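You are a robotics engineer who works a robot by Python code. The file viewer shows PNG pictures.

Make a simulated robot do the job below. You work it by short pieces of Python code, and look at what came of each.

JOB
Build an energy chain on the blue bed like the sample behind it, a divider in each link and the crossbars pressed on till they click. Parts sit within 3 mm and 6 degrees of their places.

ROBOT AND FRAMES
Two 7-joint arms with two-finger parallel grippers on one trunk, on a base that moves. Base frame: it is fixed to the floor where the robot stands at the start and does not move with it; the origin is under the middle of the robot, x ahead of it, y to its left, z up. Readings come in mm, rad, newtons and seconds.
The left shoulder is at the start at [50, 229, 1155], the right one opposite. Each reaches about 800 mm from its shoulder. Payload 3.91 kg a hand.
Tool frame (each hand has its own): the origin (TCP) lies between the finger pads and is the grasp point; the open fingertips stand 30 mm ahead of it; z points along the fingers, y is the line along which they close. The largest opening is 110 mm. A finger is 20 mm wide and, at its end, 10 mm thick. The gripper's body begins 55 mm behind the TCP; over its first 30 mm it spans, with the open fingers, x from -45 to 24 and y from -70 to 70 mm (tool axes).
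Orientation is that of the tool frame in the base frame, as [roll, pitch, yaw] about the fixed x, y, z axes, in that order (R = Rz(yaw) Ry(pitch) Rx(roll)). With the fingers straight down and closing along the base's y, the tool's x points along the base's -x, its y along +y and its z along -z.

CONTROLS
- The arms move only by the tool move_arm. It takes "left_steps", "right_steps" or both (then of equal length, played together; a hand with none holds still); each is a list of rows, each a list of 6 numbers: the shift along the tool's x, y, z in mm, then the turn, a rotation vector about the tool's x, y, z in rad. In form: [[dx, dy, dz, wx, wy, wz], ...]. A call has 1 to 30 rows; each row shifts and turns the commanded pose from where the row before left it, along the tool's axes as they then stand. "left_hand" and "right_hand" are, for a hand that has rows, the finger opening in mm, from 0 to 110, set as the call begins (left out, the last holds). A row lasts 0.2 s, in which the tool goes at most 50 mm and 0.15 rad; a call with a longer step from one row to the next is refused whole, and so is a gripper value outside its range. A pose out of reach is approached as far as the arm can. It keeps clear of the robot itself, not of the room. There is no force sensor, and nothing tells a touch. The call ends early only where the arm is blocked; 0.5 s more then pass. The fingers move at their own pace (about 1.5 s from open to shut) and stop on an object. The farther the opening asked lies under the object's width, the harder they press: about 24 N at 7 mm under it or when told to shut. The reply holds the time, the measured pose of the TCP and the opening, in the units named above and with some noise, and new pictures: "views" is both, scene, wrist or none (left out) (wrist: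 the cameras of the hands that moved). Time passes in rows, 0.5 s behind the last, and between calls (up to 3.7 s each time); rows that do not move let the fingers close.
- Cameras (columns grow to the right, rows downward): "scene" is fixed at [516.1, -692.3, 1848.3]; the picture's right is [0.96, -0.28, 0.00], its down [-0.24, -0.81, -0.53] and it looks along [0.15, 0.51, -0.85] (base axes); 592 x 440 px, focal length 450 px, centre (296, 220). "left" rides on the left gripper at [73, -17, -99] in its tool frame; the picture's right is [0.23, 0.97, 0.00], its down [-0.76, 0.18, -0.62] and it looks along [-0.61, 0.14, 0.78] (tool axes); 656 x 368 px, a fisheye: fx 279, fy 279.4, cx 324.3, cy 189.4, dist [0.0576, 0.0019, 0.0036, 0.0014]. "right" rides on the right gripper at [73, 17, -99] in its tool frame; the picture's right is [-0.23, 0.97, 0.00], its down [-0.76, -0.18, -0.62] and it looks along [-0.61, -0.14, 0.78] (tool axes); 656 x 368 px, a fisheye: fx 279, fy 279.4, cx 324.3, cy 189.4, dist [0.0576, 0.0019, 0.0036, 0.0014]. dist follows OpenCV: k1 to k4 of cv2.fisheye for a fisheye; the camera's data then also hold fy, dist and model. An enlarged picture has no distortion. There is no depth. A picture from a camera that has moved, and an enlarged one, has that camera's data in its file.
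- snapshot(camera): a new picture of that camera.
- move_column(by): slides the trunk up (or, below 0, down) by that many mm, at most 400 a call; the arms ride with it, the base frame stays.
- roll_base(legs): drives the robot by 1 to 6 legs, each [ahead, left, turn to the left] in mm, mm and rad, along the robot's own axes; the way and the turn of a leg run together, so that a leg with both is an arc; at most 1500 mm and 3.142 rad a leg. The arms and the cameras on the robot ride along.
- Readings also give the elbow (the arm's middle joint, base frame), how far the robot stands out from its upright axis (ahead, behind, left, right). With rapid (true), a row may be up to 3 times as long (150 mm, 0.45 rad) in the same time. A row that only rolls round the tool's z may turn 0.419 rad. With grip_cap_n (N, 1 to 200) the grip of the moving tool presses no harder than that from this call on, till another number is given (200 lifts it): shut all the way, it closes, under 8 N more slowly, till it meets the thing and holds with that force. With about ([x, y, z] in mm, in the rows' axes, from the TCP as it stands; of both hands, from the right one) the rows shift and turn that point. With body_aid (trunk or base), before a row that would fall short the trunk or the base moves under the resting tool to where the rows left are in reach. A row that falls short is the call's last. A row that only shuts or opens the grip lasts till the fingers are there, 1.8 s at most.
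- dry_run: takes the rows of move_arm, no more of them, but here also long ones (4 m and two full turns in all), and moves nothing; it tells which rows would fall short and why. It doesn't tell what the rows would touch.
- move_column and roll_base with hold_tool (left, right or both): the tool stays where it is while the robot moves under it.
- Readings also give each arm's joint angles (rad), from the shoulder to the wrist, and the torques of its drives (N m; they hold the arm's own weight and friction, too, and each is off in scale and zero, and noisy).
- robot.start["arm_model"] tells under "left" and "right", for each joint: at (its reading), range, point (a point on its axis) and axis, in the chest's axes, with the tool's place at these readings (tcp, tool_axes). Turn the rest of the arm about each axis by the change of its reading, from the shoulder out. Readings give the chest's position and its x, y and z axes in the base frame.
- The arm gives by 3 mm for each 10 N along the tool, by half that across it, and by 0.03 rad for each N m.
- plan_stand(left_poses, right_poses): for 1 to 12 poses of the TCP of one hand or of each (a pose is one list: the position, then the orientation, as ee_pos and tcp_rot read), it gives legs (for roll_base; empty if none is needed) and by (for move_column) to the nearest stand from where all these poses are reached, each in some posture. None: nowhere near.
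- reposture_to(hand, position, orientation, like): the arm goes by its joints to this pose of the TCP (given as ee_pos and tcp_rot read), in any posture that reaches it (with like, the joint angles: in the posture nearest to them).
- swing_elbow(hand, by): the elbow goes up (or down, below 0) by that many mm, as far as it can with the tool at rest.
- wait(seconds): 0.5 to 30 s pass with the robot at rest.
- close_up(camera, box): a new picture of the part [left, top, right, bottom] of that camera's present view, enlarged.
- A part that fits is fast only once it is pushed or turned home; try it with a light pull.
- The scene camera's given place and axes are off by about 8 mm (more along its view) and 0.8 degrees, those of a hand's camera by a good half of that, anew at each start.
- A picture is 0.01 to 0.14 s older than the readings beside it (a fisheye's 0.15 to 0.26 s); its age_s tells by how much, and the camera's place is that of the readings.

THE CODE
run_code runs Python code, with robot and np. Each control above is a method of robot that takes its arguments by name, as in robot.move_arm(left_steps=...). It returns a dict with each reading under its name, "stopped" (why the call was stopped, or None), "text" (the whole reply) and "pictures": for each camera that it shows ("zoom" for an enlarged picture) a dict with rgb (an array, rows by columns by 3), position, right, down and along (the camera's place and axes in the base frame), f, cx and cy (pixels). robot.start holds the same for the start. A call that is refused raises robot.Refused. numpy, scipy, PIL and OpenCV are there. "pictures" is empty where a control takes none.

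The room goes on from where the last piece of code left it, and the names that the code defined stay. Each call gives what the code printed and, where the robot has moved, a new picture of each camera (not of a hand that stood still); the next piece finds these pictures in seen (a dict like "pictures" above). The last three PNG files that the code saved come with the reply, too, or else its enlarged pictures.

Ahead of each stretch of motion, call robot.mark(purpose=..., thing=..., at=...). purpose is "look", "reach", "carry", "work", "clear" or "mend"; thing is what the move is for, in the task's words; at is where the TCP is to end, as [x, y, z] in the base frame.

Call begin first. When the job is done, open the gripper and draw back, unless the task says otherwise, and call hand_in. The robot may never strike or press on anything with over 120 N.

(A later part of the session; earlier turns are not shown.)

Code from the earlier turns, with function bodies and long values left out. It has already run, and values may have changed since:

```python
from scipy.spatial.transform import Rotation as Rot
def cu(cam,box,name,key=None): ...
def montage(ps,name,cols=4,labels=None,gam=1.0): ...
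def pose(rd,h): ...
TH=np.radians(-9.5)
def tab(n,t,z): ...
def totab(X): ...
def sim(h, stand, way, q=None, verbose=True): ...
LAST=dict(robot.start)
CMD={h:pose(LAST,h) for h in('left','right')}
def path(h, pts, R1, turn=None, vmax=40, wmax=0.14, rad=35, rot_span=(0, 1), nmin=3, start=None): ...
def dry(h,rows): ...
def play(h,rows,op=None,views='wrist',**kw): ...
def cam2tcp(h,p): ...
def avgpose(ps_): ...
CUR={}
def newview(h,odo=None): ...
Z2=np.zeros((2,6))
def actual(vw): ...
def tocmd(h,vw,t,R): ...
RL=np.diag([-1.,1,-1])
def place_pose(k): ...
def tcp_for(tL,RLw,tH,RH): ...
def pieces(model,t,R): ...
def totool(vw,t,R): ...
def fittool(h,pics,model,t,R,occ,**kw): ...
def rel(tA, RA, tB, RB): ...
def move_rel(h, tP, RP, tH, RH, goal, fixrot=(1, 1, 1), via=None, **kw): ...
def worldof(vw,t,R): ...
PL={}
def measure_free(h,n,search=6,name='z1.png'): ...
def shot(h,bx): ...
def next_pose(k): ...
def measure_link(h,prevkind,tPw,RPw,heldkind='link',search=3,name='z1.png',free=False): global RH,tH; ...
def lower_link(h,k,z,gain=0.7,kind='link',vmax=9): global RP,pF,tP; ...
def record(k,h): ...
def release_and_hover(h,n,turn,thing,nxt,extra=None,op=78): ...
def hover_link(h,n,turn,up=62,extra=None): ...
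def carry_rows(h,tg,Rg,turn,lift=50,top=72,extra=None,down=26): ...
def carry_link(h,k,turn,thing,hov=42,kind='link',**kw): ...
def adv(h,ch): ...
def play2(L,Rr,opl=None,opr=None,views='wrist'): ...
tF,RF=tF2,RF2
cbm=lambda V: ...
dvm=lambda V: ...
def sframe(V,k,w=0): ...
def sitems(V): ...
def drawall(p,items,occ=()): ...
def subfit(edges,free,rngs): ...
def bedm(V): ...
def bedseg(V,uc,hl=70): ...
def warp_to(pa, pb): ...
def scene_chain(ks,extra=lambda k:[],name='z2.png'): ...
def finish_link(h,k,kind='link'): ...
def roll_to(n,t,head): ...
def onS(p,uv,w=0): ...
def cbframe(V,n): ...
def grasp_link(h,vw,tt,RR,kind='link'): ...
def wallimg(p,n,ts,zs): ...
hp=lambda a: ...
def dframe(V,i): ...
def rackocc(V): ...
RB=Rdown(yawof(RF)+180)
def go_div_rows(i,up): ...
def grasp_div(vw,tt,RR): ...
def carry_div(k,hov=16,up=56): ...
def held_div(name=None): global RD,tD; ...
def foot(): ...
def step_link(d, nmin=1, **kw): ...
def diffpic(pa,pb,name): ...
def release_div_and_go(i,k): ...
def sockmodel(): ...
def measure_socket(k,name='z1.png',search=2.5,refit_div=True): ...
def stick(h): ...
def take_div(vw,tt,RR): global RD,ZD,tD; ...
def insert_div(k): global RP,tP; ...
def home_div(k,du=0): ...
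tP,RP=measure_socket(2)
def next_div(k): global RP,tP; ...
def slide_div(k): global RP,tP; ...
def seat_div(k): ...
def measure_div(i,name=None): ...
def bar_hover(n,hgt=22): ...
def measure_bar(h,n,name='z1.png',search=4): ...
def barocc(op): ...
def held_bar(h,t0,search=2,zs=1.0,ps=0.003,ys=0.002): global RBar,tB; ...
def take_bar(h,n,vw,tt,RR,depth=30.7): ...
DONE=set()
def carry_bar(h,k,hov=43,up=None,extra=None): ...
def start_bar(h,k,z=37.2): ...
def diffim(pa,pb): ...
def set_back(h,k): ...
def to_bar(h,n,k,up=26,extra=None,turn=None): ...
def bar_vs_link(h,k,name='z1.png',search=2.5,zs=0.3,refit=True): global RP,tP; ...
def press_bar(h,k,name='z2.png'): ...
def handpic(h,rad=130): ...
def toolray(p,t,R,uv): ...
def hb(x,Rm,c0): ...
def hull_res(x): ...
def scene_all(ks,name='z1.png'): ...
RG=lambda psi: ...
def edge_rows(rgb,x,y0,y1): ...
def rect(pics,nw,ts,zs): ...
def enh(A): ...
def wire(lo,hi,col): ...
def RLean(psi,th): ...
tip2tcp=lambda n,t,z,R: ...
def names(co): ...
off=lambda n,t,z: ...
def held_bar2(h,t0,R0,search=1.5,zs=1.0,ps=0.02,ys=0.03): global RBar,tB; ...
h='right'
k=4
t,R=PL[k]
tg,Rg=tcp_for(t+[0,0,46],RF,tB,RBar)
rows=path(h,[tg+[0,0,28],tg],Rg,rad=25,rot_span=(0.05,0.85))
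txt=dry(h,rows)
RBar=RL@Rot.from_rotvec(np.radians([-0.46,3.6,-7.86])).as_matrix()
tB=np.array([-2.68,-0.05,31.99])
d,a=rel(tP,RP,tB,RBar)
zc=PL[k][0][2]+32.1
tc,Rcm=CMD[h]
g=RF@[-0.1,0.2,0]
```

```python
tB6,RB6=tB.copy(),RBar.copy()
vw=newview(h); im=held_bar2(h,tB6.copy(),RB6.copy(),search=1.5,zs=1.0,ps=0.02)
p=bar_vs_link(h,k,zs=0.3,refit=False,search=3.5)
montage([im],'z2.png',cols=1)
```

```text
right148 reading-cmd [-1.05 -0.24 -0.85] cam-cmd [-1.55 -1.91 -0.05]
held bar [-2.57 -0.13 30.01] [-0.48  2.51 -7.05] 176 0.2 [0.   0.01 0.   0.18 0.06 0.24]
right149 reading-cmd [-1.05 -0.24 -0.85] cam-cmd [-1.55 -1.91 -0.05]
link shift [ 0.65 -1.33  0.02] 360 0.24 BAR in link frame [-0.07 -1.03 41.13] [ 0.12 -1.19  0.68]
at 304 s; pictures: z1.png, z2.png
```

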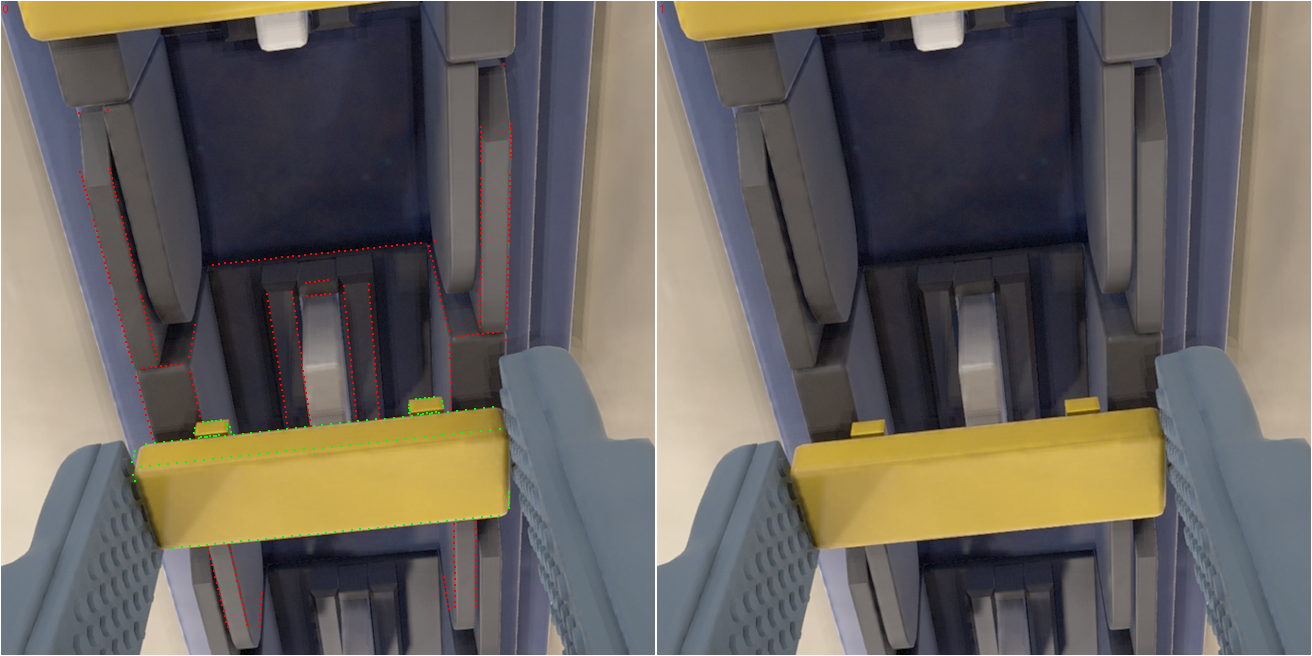

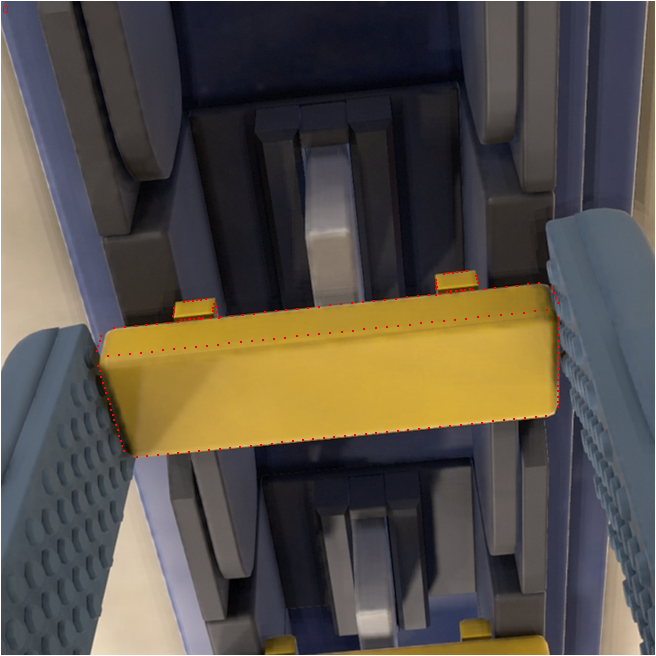

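```python
d,a=rel(tP,RP,tB,RBar); tc,Rcm=CMD[h]; print(d,a)
robot.mark(purpose='mend',thing='crossbar on link 4',at=[float(v) for v in tc-[0,0,3.5]])
g=RF@[-d[0],-d[1]+0.15,0]
play(h,np.vstack([path(h,[tc+g+[0,0,-0.3],tc+g+[0,0,-(d[2]-37.3)]],Rcm,nmin=3,rad=0.5,vmax=3),Z2]))
p=bar_vs_link(h,k,zs=0.3,refit=False,search=2.5)
```

```text
[-0.07 -1.03 41.13] [ 0.12 -1.19  0.68]
right t 305.2 cmd [531.9  -58.53 923.43] meas-cmd [-0.4  -0.07  0.57] rot(deg) [ 0.07 -0.12 -0.12] open 56.0 q [1.408, 0.347, -1.571, 2.114, -1.733, 1.669, 0.058] elbow [520.3, -345.2, 1106.1]
right150 reading-cmd [-0.4  -0.07  0.57] cam-cmd [-0.59 -0.3   0.55]
link shift [ 0.92 -0.63 -0.48] 356 0.27 BAR in link frame [-0.63  0.14 37.82] [ 0.13 -1.14  0.77]
at 305 s; pictures: scene, right, z1.png
```

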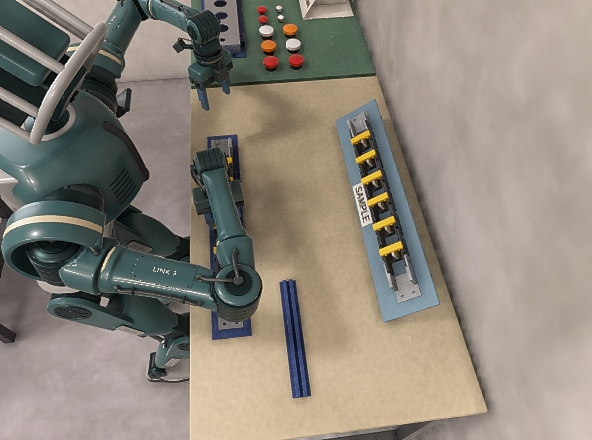

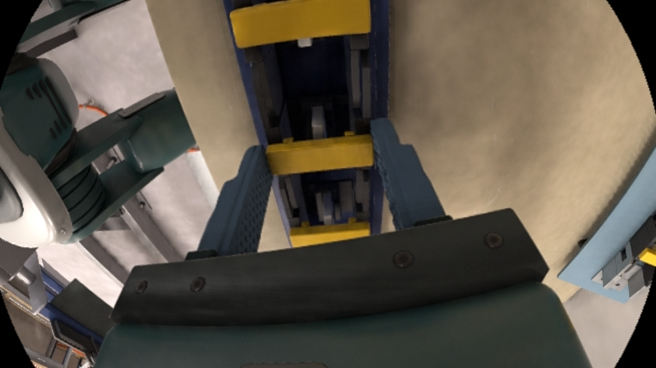

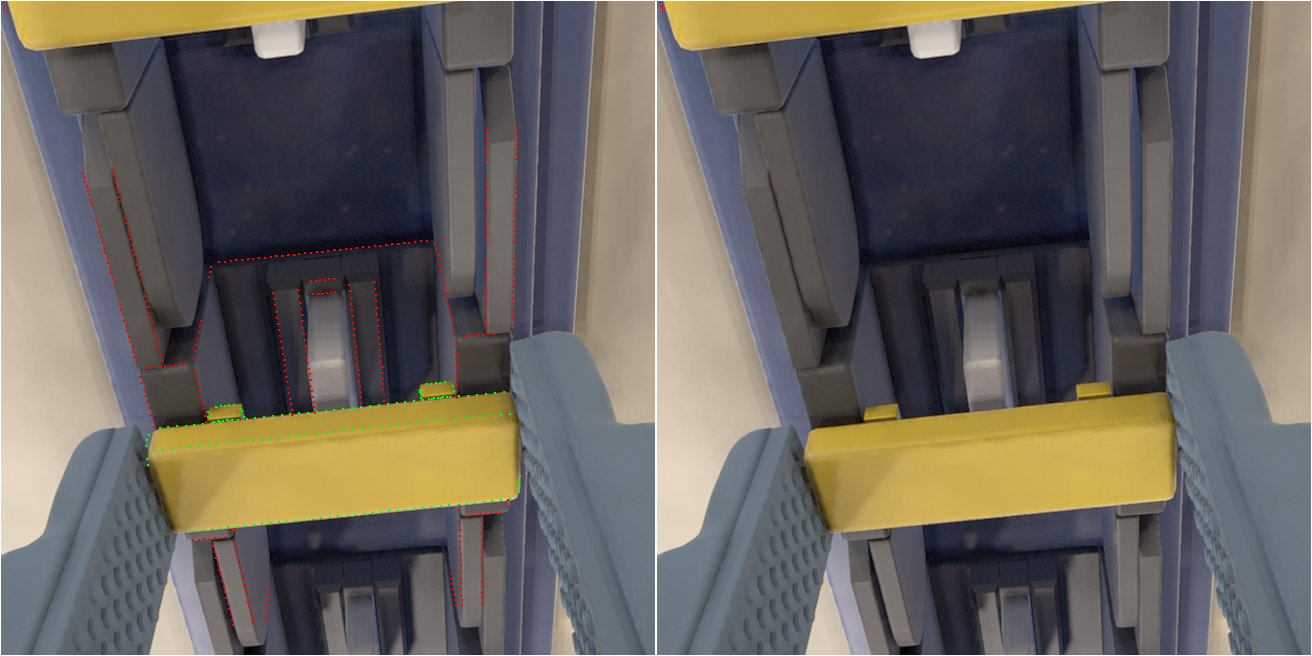

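```python
vw=CUR[h]['view']; tV,RV=actual(vw)
tl=tV+RV@tP
tg,Rg=tocmd(h,vw,tl+[0,0,37.5+32.0],RB); tg=tg+0.5*stick(h)
print(tg-CMD[h][0],np.degrees(Rot.from_matrix(Rg@RB.T).as_rotvec()))
play(h,np.zeros((1,6)),68,views=None)
play(h,np.vstack([path(h,[tg],Rg,nmin=3),Z2]))
vw=newview(h)
t0,R0=totool(vw,tl+[0,0,37.5],RF)
im=held_bar2(h,t0,R0,search=2.5,zs=1.0,ps=0.01,ys=0.02)
p=bar_vs_link(h,k,zs=0.3,refit=False,search=2.5)
```

```text
[-0.62 -5.18  2.17] [-0.09  0.12  0.17]
right t 305.8 cmd [531.9  -58.53 923.43] meas-cmd [-0.4  -0.07  0.67] rot(deg) [ 0.07 -0.12 -0.12] open 68.0 q [1.408, 0.347, -1.571, 2.114, -1.731, 1.669, 0.058] elbow [520.3, -345.2, 1106.1]
right t 306.9 cmd [531.28 -63.71 925.6 ] meas-cmd [-0.98 -1.29 -0.2 ] rot(deg) [-0.18 -0.04  0.1 ] open 68.0 q [1.386, 0.408, -1.541, 2.149, -1.737, 1.632, 0.159] elbow [511.4, -363.2, 1100.8]
right151 reading-cmd [-0.98 -1.29 -0.2 ] cam-cmd [-1.5  -3.33  0.7 ]
held bar [ 1.13  0.66 31.71] [0.05 0.19 0.12] 185 0.21 [0.   0.01 0.   0.13 0.05 0.21]
right152 reading-cmd [-0.98 -1.29 -0.2 ] cam-cmd [-1.5  -3.33  0.7 ]
link shift [-0.93 -0.94 -0.4 ] 388 0.3 BAR in link frame [-0.4   0.22 37.76] [ 0.04 -0.11  0.62]
at 307 s; pictures: scene, right, z1.png
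```

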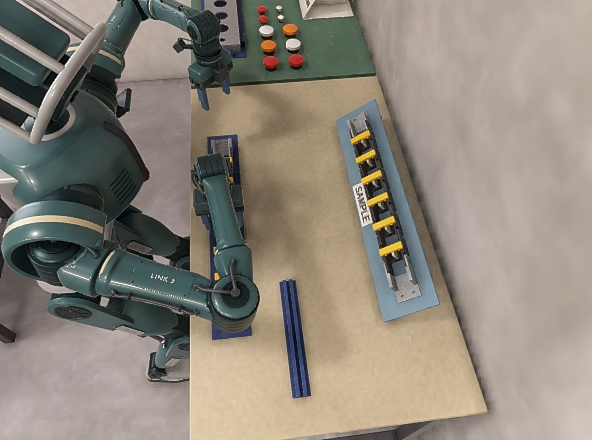

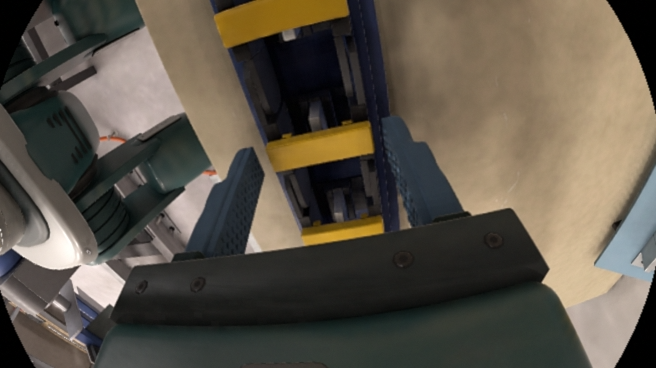

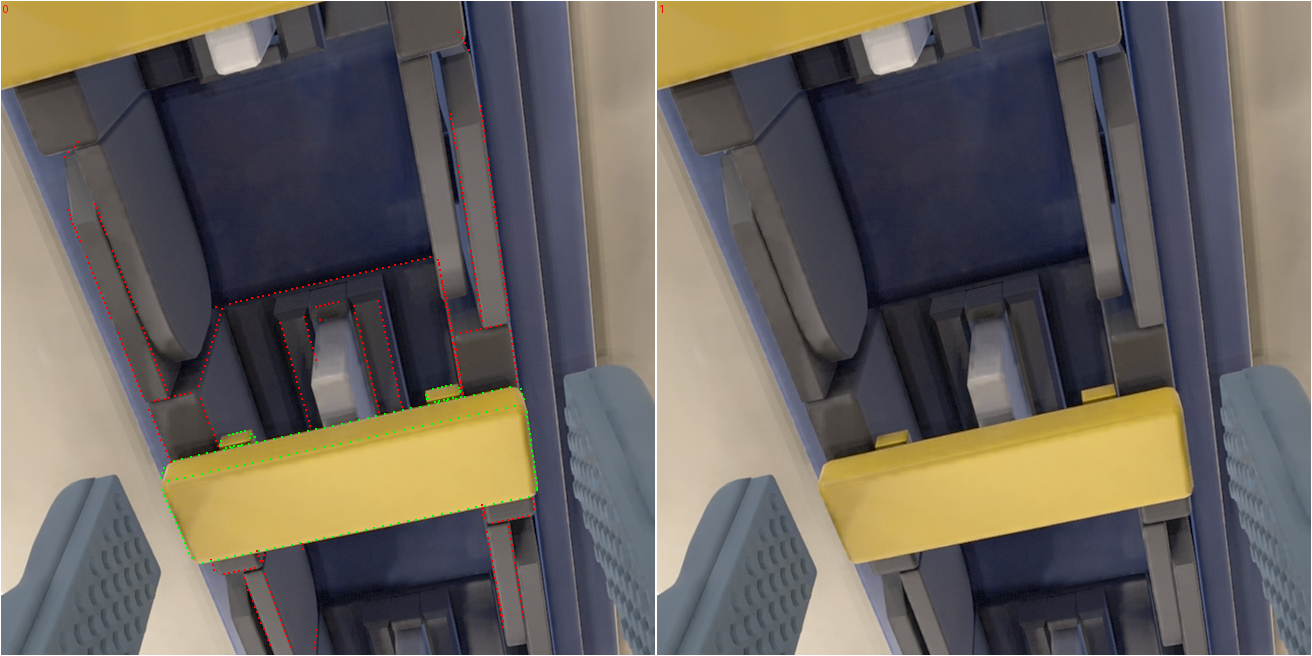

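```python
tc,Rcm=CMD[h]
play(h,np.vstack([path(h,[tc+RF@[0,1.1,0]+[0,0,0.2]],Rcm,nmin=1),Z2]),45,views=None)
vw=newview(h)
im=held_bar(h,[1.1,0,31.8],search=1.5,zs=1.0)
p=bar_vs_link(h,k,zs=0.3,refit=False,search=2.5)
```

```text
right t 307.6 cmd [532.37 -63.89 925.8 ] meas-cmd [-0.07 -1.31  0.3 ] rot(deg) [-0.18 -0.04  0.1 ] open 55.0 q [1.386, 0.41, -1.541, 2.143, -1.737, 1.632, 0.15] elbow [506.6, -366.8, 1100.5]
right153 reading-cmd [-0.07 -1.31  0.3 ] cam-cmd [-0.01 -0.48  1.48]
held bar [ 1.07 -0.1  32.28] [ 0.   -0.03 -0.17] 183 0.3 [0.14 0.06 0.26]
right154 reading-cmd [-0.07 -1.31  0.3 ] cam-cmd [-0.01 -0.48  1.48]
link shift [ 1.13  0.14 -1.1 ] 402 0.36 BAR in link frame [ 0.08  0.45 37.34] [ 0.01 -0.25  0.31]
at 308 s; pictures: scene, right, z1.png
```

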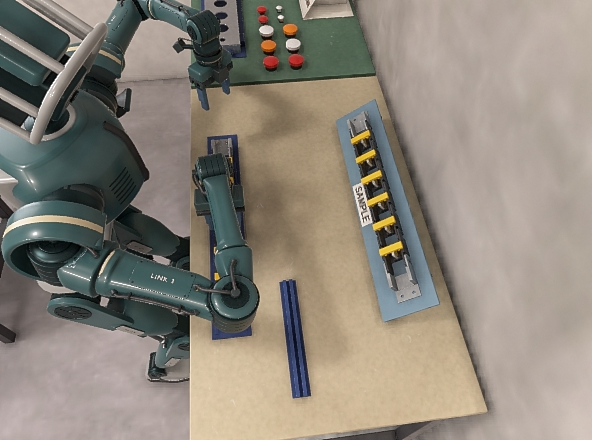

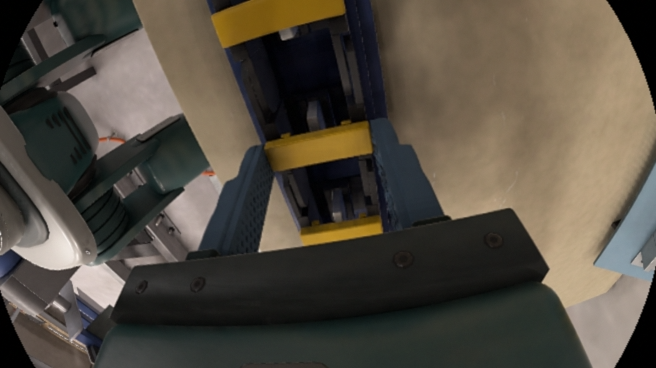

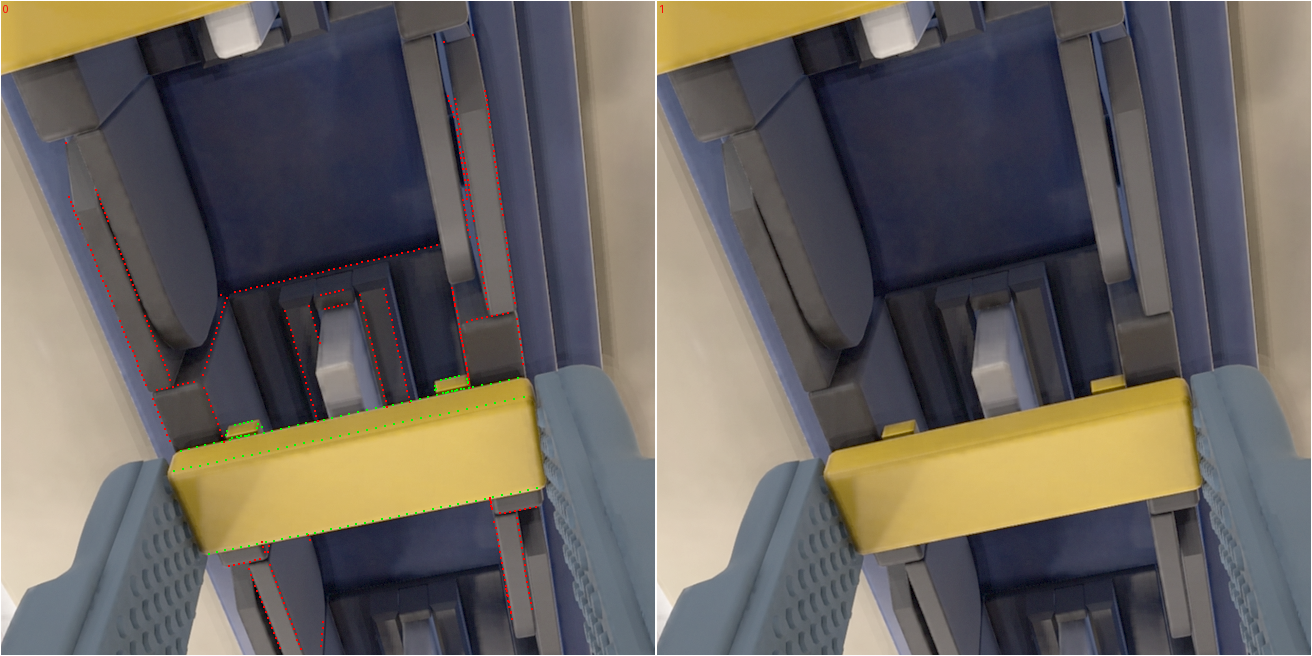

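```python
print(press_bar(h,k))
tBp=tB.copy()
im=held_bar(h,tB.copy(),search=1.5,zs=1.0)
```

```text
right t 308.9 cmd [532.37 -63.89 915.75] meas-cmd [ 0.33 -1.61  9.05] rot(deg) [-0.2  -0.16  0.1 ] open 55.0 q [1.382, 0.408, -1.543, 2.142, -1.744, 1.63, 0.152] elbow [509.3, -362.4, 1100.9]
right155 reading-cmd [ 0.33 -1.61  9.05] cam-cmd [-1.46 -0.55  8.76]
link shift [ 0.91  0.18 -0.29] 402 0.39 BAR in link frame [ 0.16 -0.01 36.12] [ 0.13 -0.31  0.26]
right t 310.0 cmd [532.37 -63.89 927.55] meas-cmd [-0.37 -1.71 -0.05] rot(deg) [-0.18 -0.04  0.1 ] open 55.0 q [1.388, 0.407, -1.536, 2.147, -1.733, 1.635, 0.157] elbow [510.4, -361.5, 1104.5]
right156 reading-cmd [-0.37 -1.71 -0.05] cam-cmd [-1.29 -1.77  0.37]
pressed at 36.6 pulled to 39.3
True
held bar [ 1.66 -0.29 31.13] [ 0.    0.01 -0.15] 177 0.11 [0.21 0.07 0.38]
at 310 s; pictures: scene, z2.png
```

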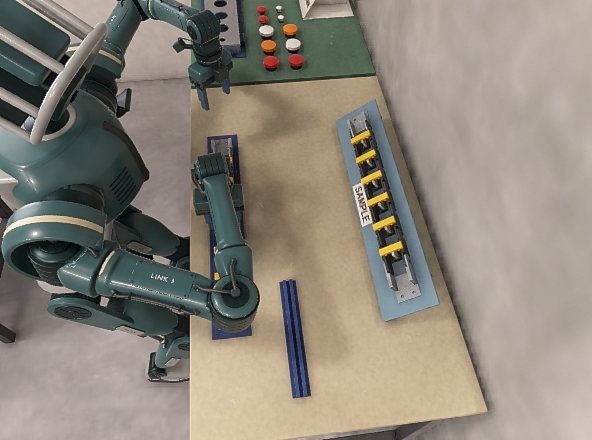

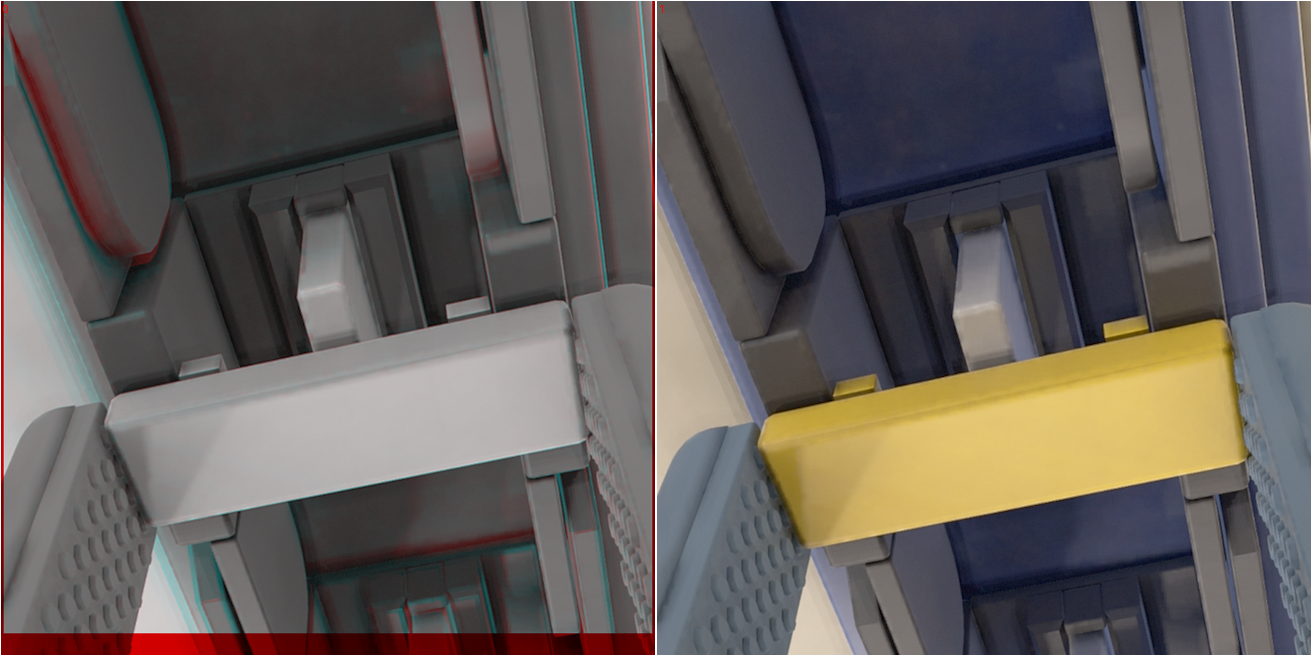

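```python
tB=tBp.copy()
tc,Rcm=CMD[h]; zc=PL[k][0][2]+tB[2]
play(h,path(h,[np.r_[(tc+RF@[-0.4,0.2,0])[:2],zc+35.2]],Rcm,nmin=2),views=None)
tg=tab(35,-390,1020)
robot.mark(purpose='clear',thing='crossbar on link 4',at=[float(v) for v in tg])
play(h,np.zeros((1,6)),70,views=None); DONE.add(4)
c=CMD[h][0]
rows=path(h,[c+[0,0,75],tg],RG(90),rad=35,rot_span=(0.25,1)); txt=dry(h,rows); print(txt,len(rows))
q=sim(h,(-216,58,0,1155),[('up',94,23,1000,90),('park',35,-390,1020,90)],q=np.array(LAST['right_joint angles']))
if 'every row is in reach' in txt:
    play(h,np.vstack([rows,Z2]),70)
    scene_all([1,2,3,4,5,6,7])
```

```text
right t 310.7 cmd [532.63 -63.53 923.45] meas-cmd [ 0.17 -1.17 -0.25] rot(deg) [-0.18 -0.04  0.1 ] open 55.0 q [1.382, 0.408, -1.543, 2.142, -1.74, 1.63, 0.152] elbow [510.2, -364.2, 1102.5]
right t 311.3 cmd [532.63 -63.53 923.45] meas-cmd [-0.83 -0.57  0.45] rot(deg) [-0.19 -0.1   0.1 ] open 70.1 q [1.382, 0.408, -1.545, 2.142, -1.744, 1.628, 0.152] elbow [510.2, -364.2, 1102.5]
every row is in reach 14
up     err   0.0 worst   0.0 [ 1.51  0.39 -1.39  2.15 -1.53  1.73  0.18] elbow [ 128. -272.] 1142.0
park   err   0.0 worst   0.0 [ 1.43  1.92 -1.26  2.24 -1.42  1.68 -1.24] elbow [-253. -469.] 1174.0
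right t 314.6 cmd [ 405.1  -463.21 1020.  ] meas-cmd [-0.1  -1.49  0.1 ] rot(deg) [ 0.04 -0.1   0.12] open 70.1 q [1.412, 1.929, -1.237, 2.232, -1.414, 1.679, -1.253] elbow [105.4, -486.6, 1174.4]
link 1 off [-0.29 -0.7 ] yaw -0.1 | divider top [-0.02 -0.23 33.  ] rot [ 0.45  0.   -0.66] | bar [-0.65  0.19 35.71] yaw -0.2
link 2 off [-0.54 -1.13] yaw 0.1 | divider top [ 0.43  0.35 33.  ] rot [ 0.37  0.   -0.13] | bar [-0.59  0.14 35.71] yaw 0.2
link 3 off [-0.86 -0.27] yaw 0.2 | divider top [ 0.04 -0.34 33.  ] rot [-0.04 -0.    1.21] | bar [-0.58  0.18 35.71] yaw -0.2
link 4 off [-1.    0.53] yaw -0.0 | divider top [-0.08 -0.27 33.  ] rot [0.08 0.01 0.79] | bar [-0.57 -0.15 35.7 ] yaw 0.1
link 5 off [-0.85  0.1 ] yaw -0.2 | divider top [ 0.22 -0.61 33.  ] rot [-0.13  0.01  0.44] | bar [-0.51 -0.15 35.71] yaw 0.3
link 6 off [-1.09 -0.59] yaw -0.2 | divider top [ 0.38 -0.12 33.  ] rot [0.06 0.   0.1 ] | bar [ 0.21 -0.12 35.71] yaw -0.1
link 7 off [-0.5  -0.57] yaw -0.1
at 315 s; pictures: scene, right, z1.png
```

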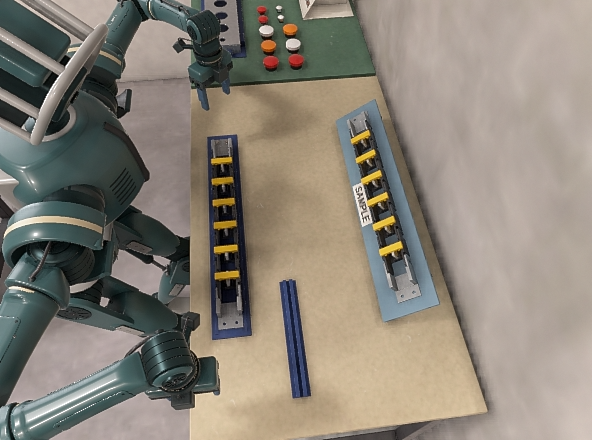

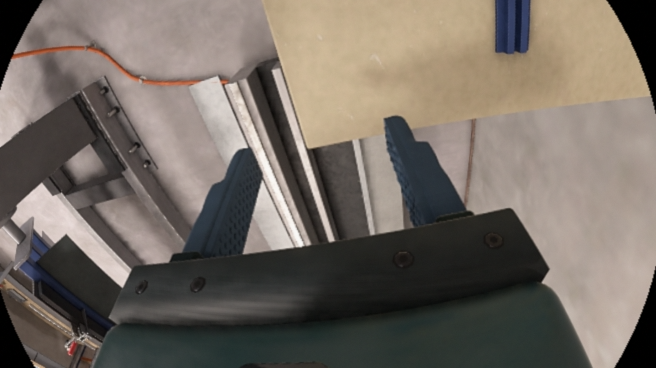

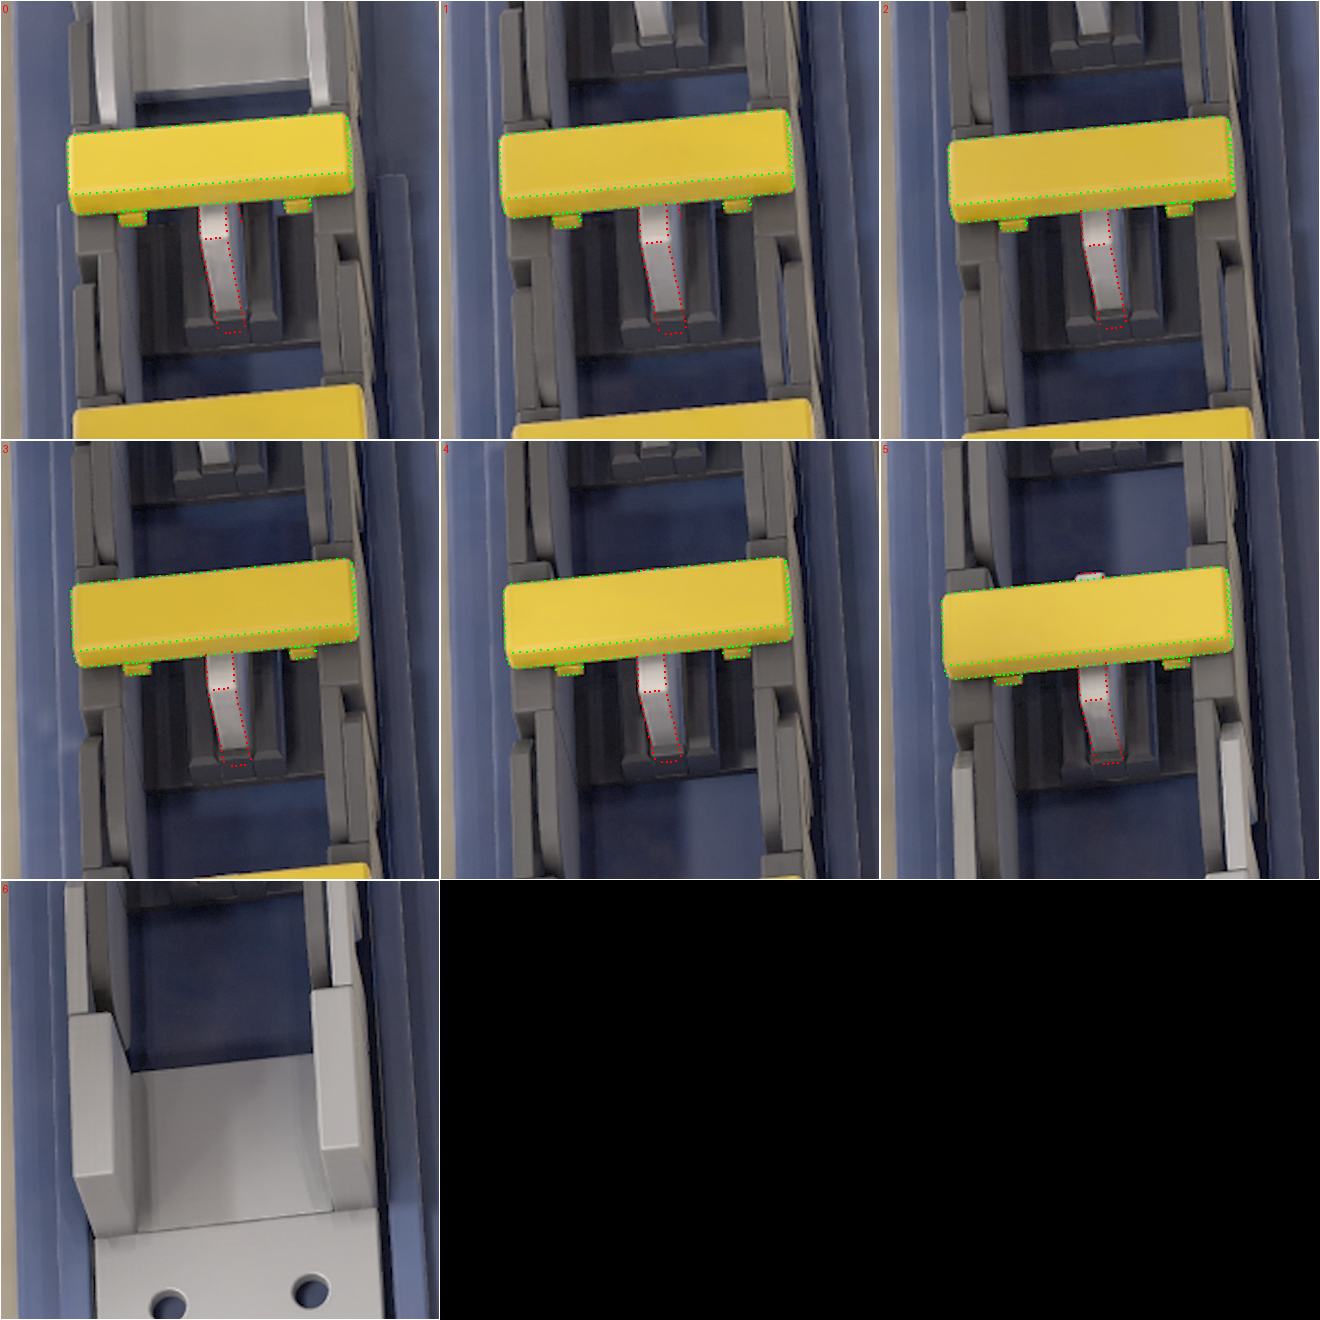

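```python
a1=cu('scene',[150,125,300,240],None); a2=cu('scene',[155,230,305,345],None)
a3=cu('scene',[300,95,455,215],None); a4=cu('scene',[325,205,480,325],None)
montage([dict(q,rgb=(255*(q['rgb']/255.)**0.75).astype(np.uint8)) for q in (a1,a3,a2,a4)],'z1.png',cols=2)
a5=cu('left',[60,50,360,290],None)
montage([dict(a5,rgb=(255*(a5['rgb']/255.)**0.7).astype(np.uint8))],'z2.png',cols=1)
print(LAST['left_opening'],LAST['right_opening'],LAST['left_ee_pos'],LAST['right_ee_pos'])
```

```text
69.9 70.1 [589.8, 266.5, 1028.6] [405.0, -464.7, 1020.1]
at 315 s; pictures: z1.png, z2.png
```

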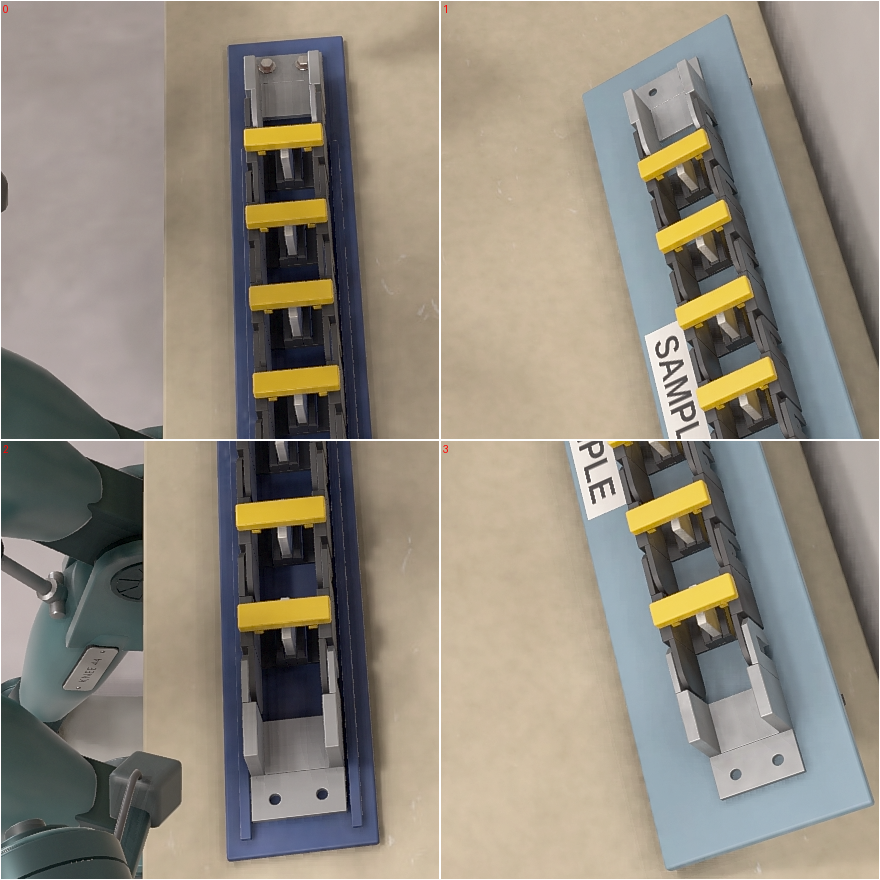

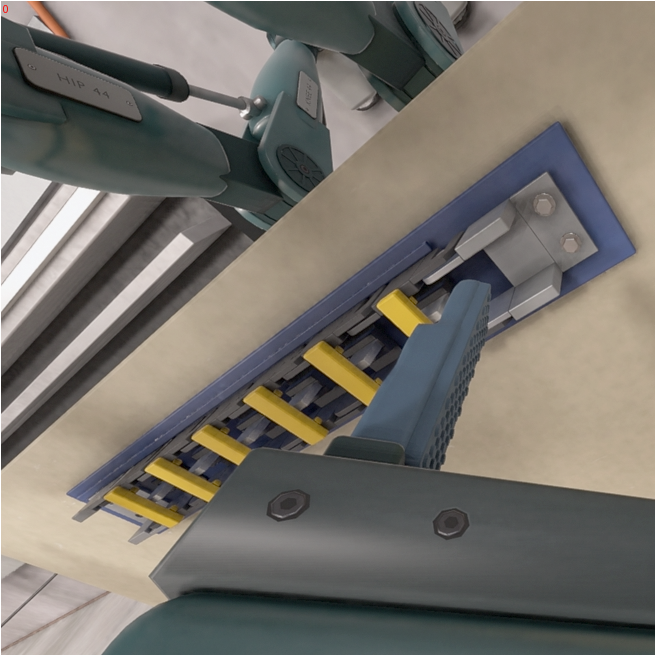

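Request:
hand_in()

```text
Handed in.
```

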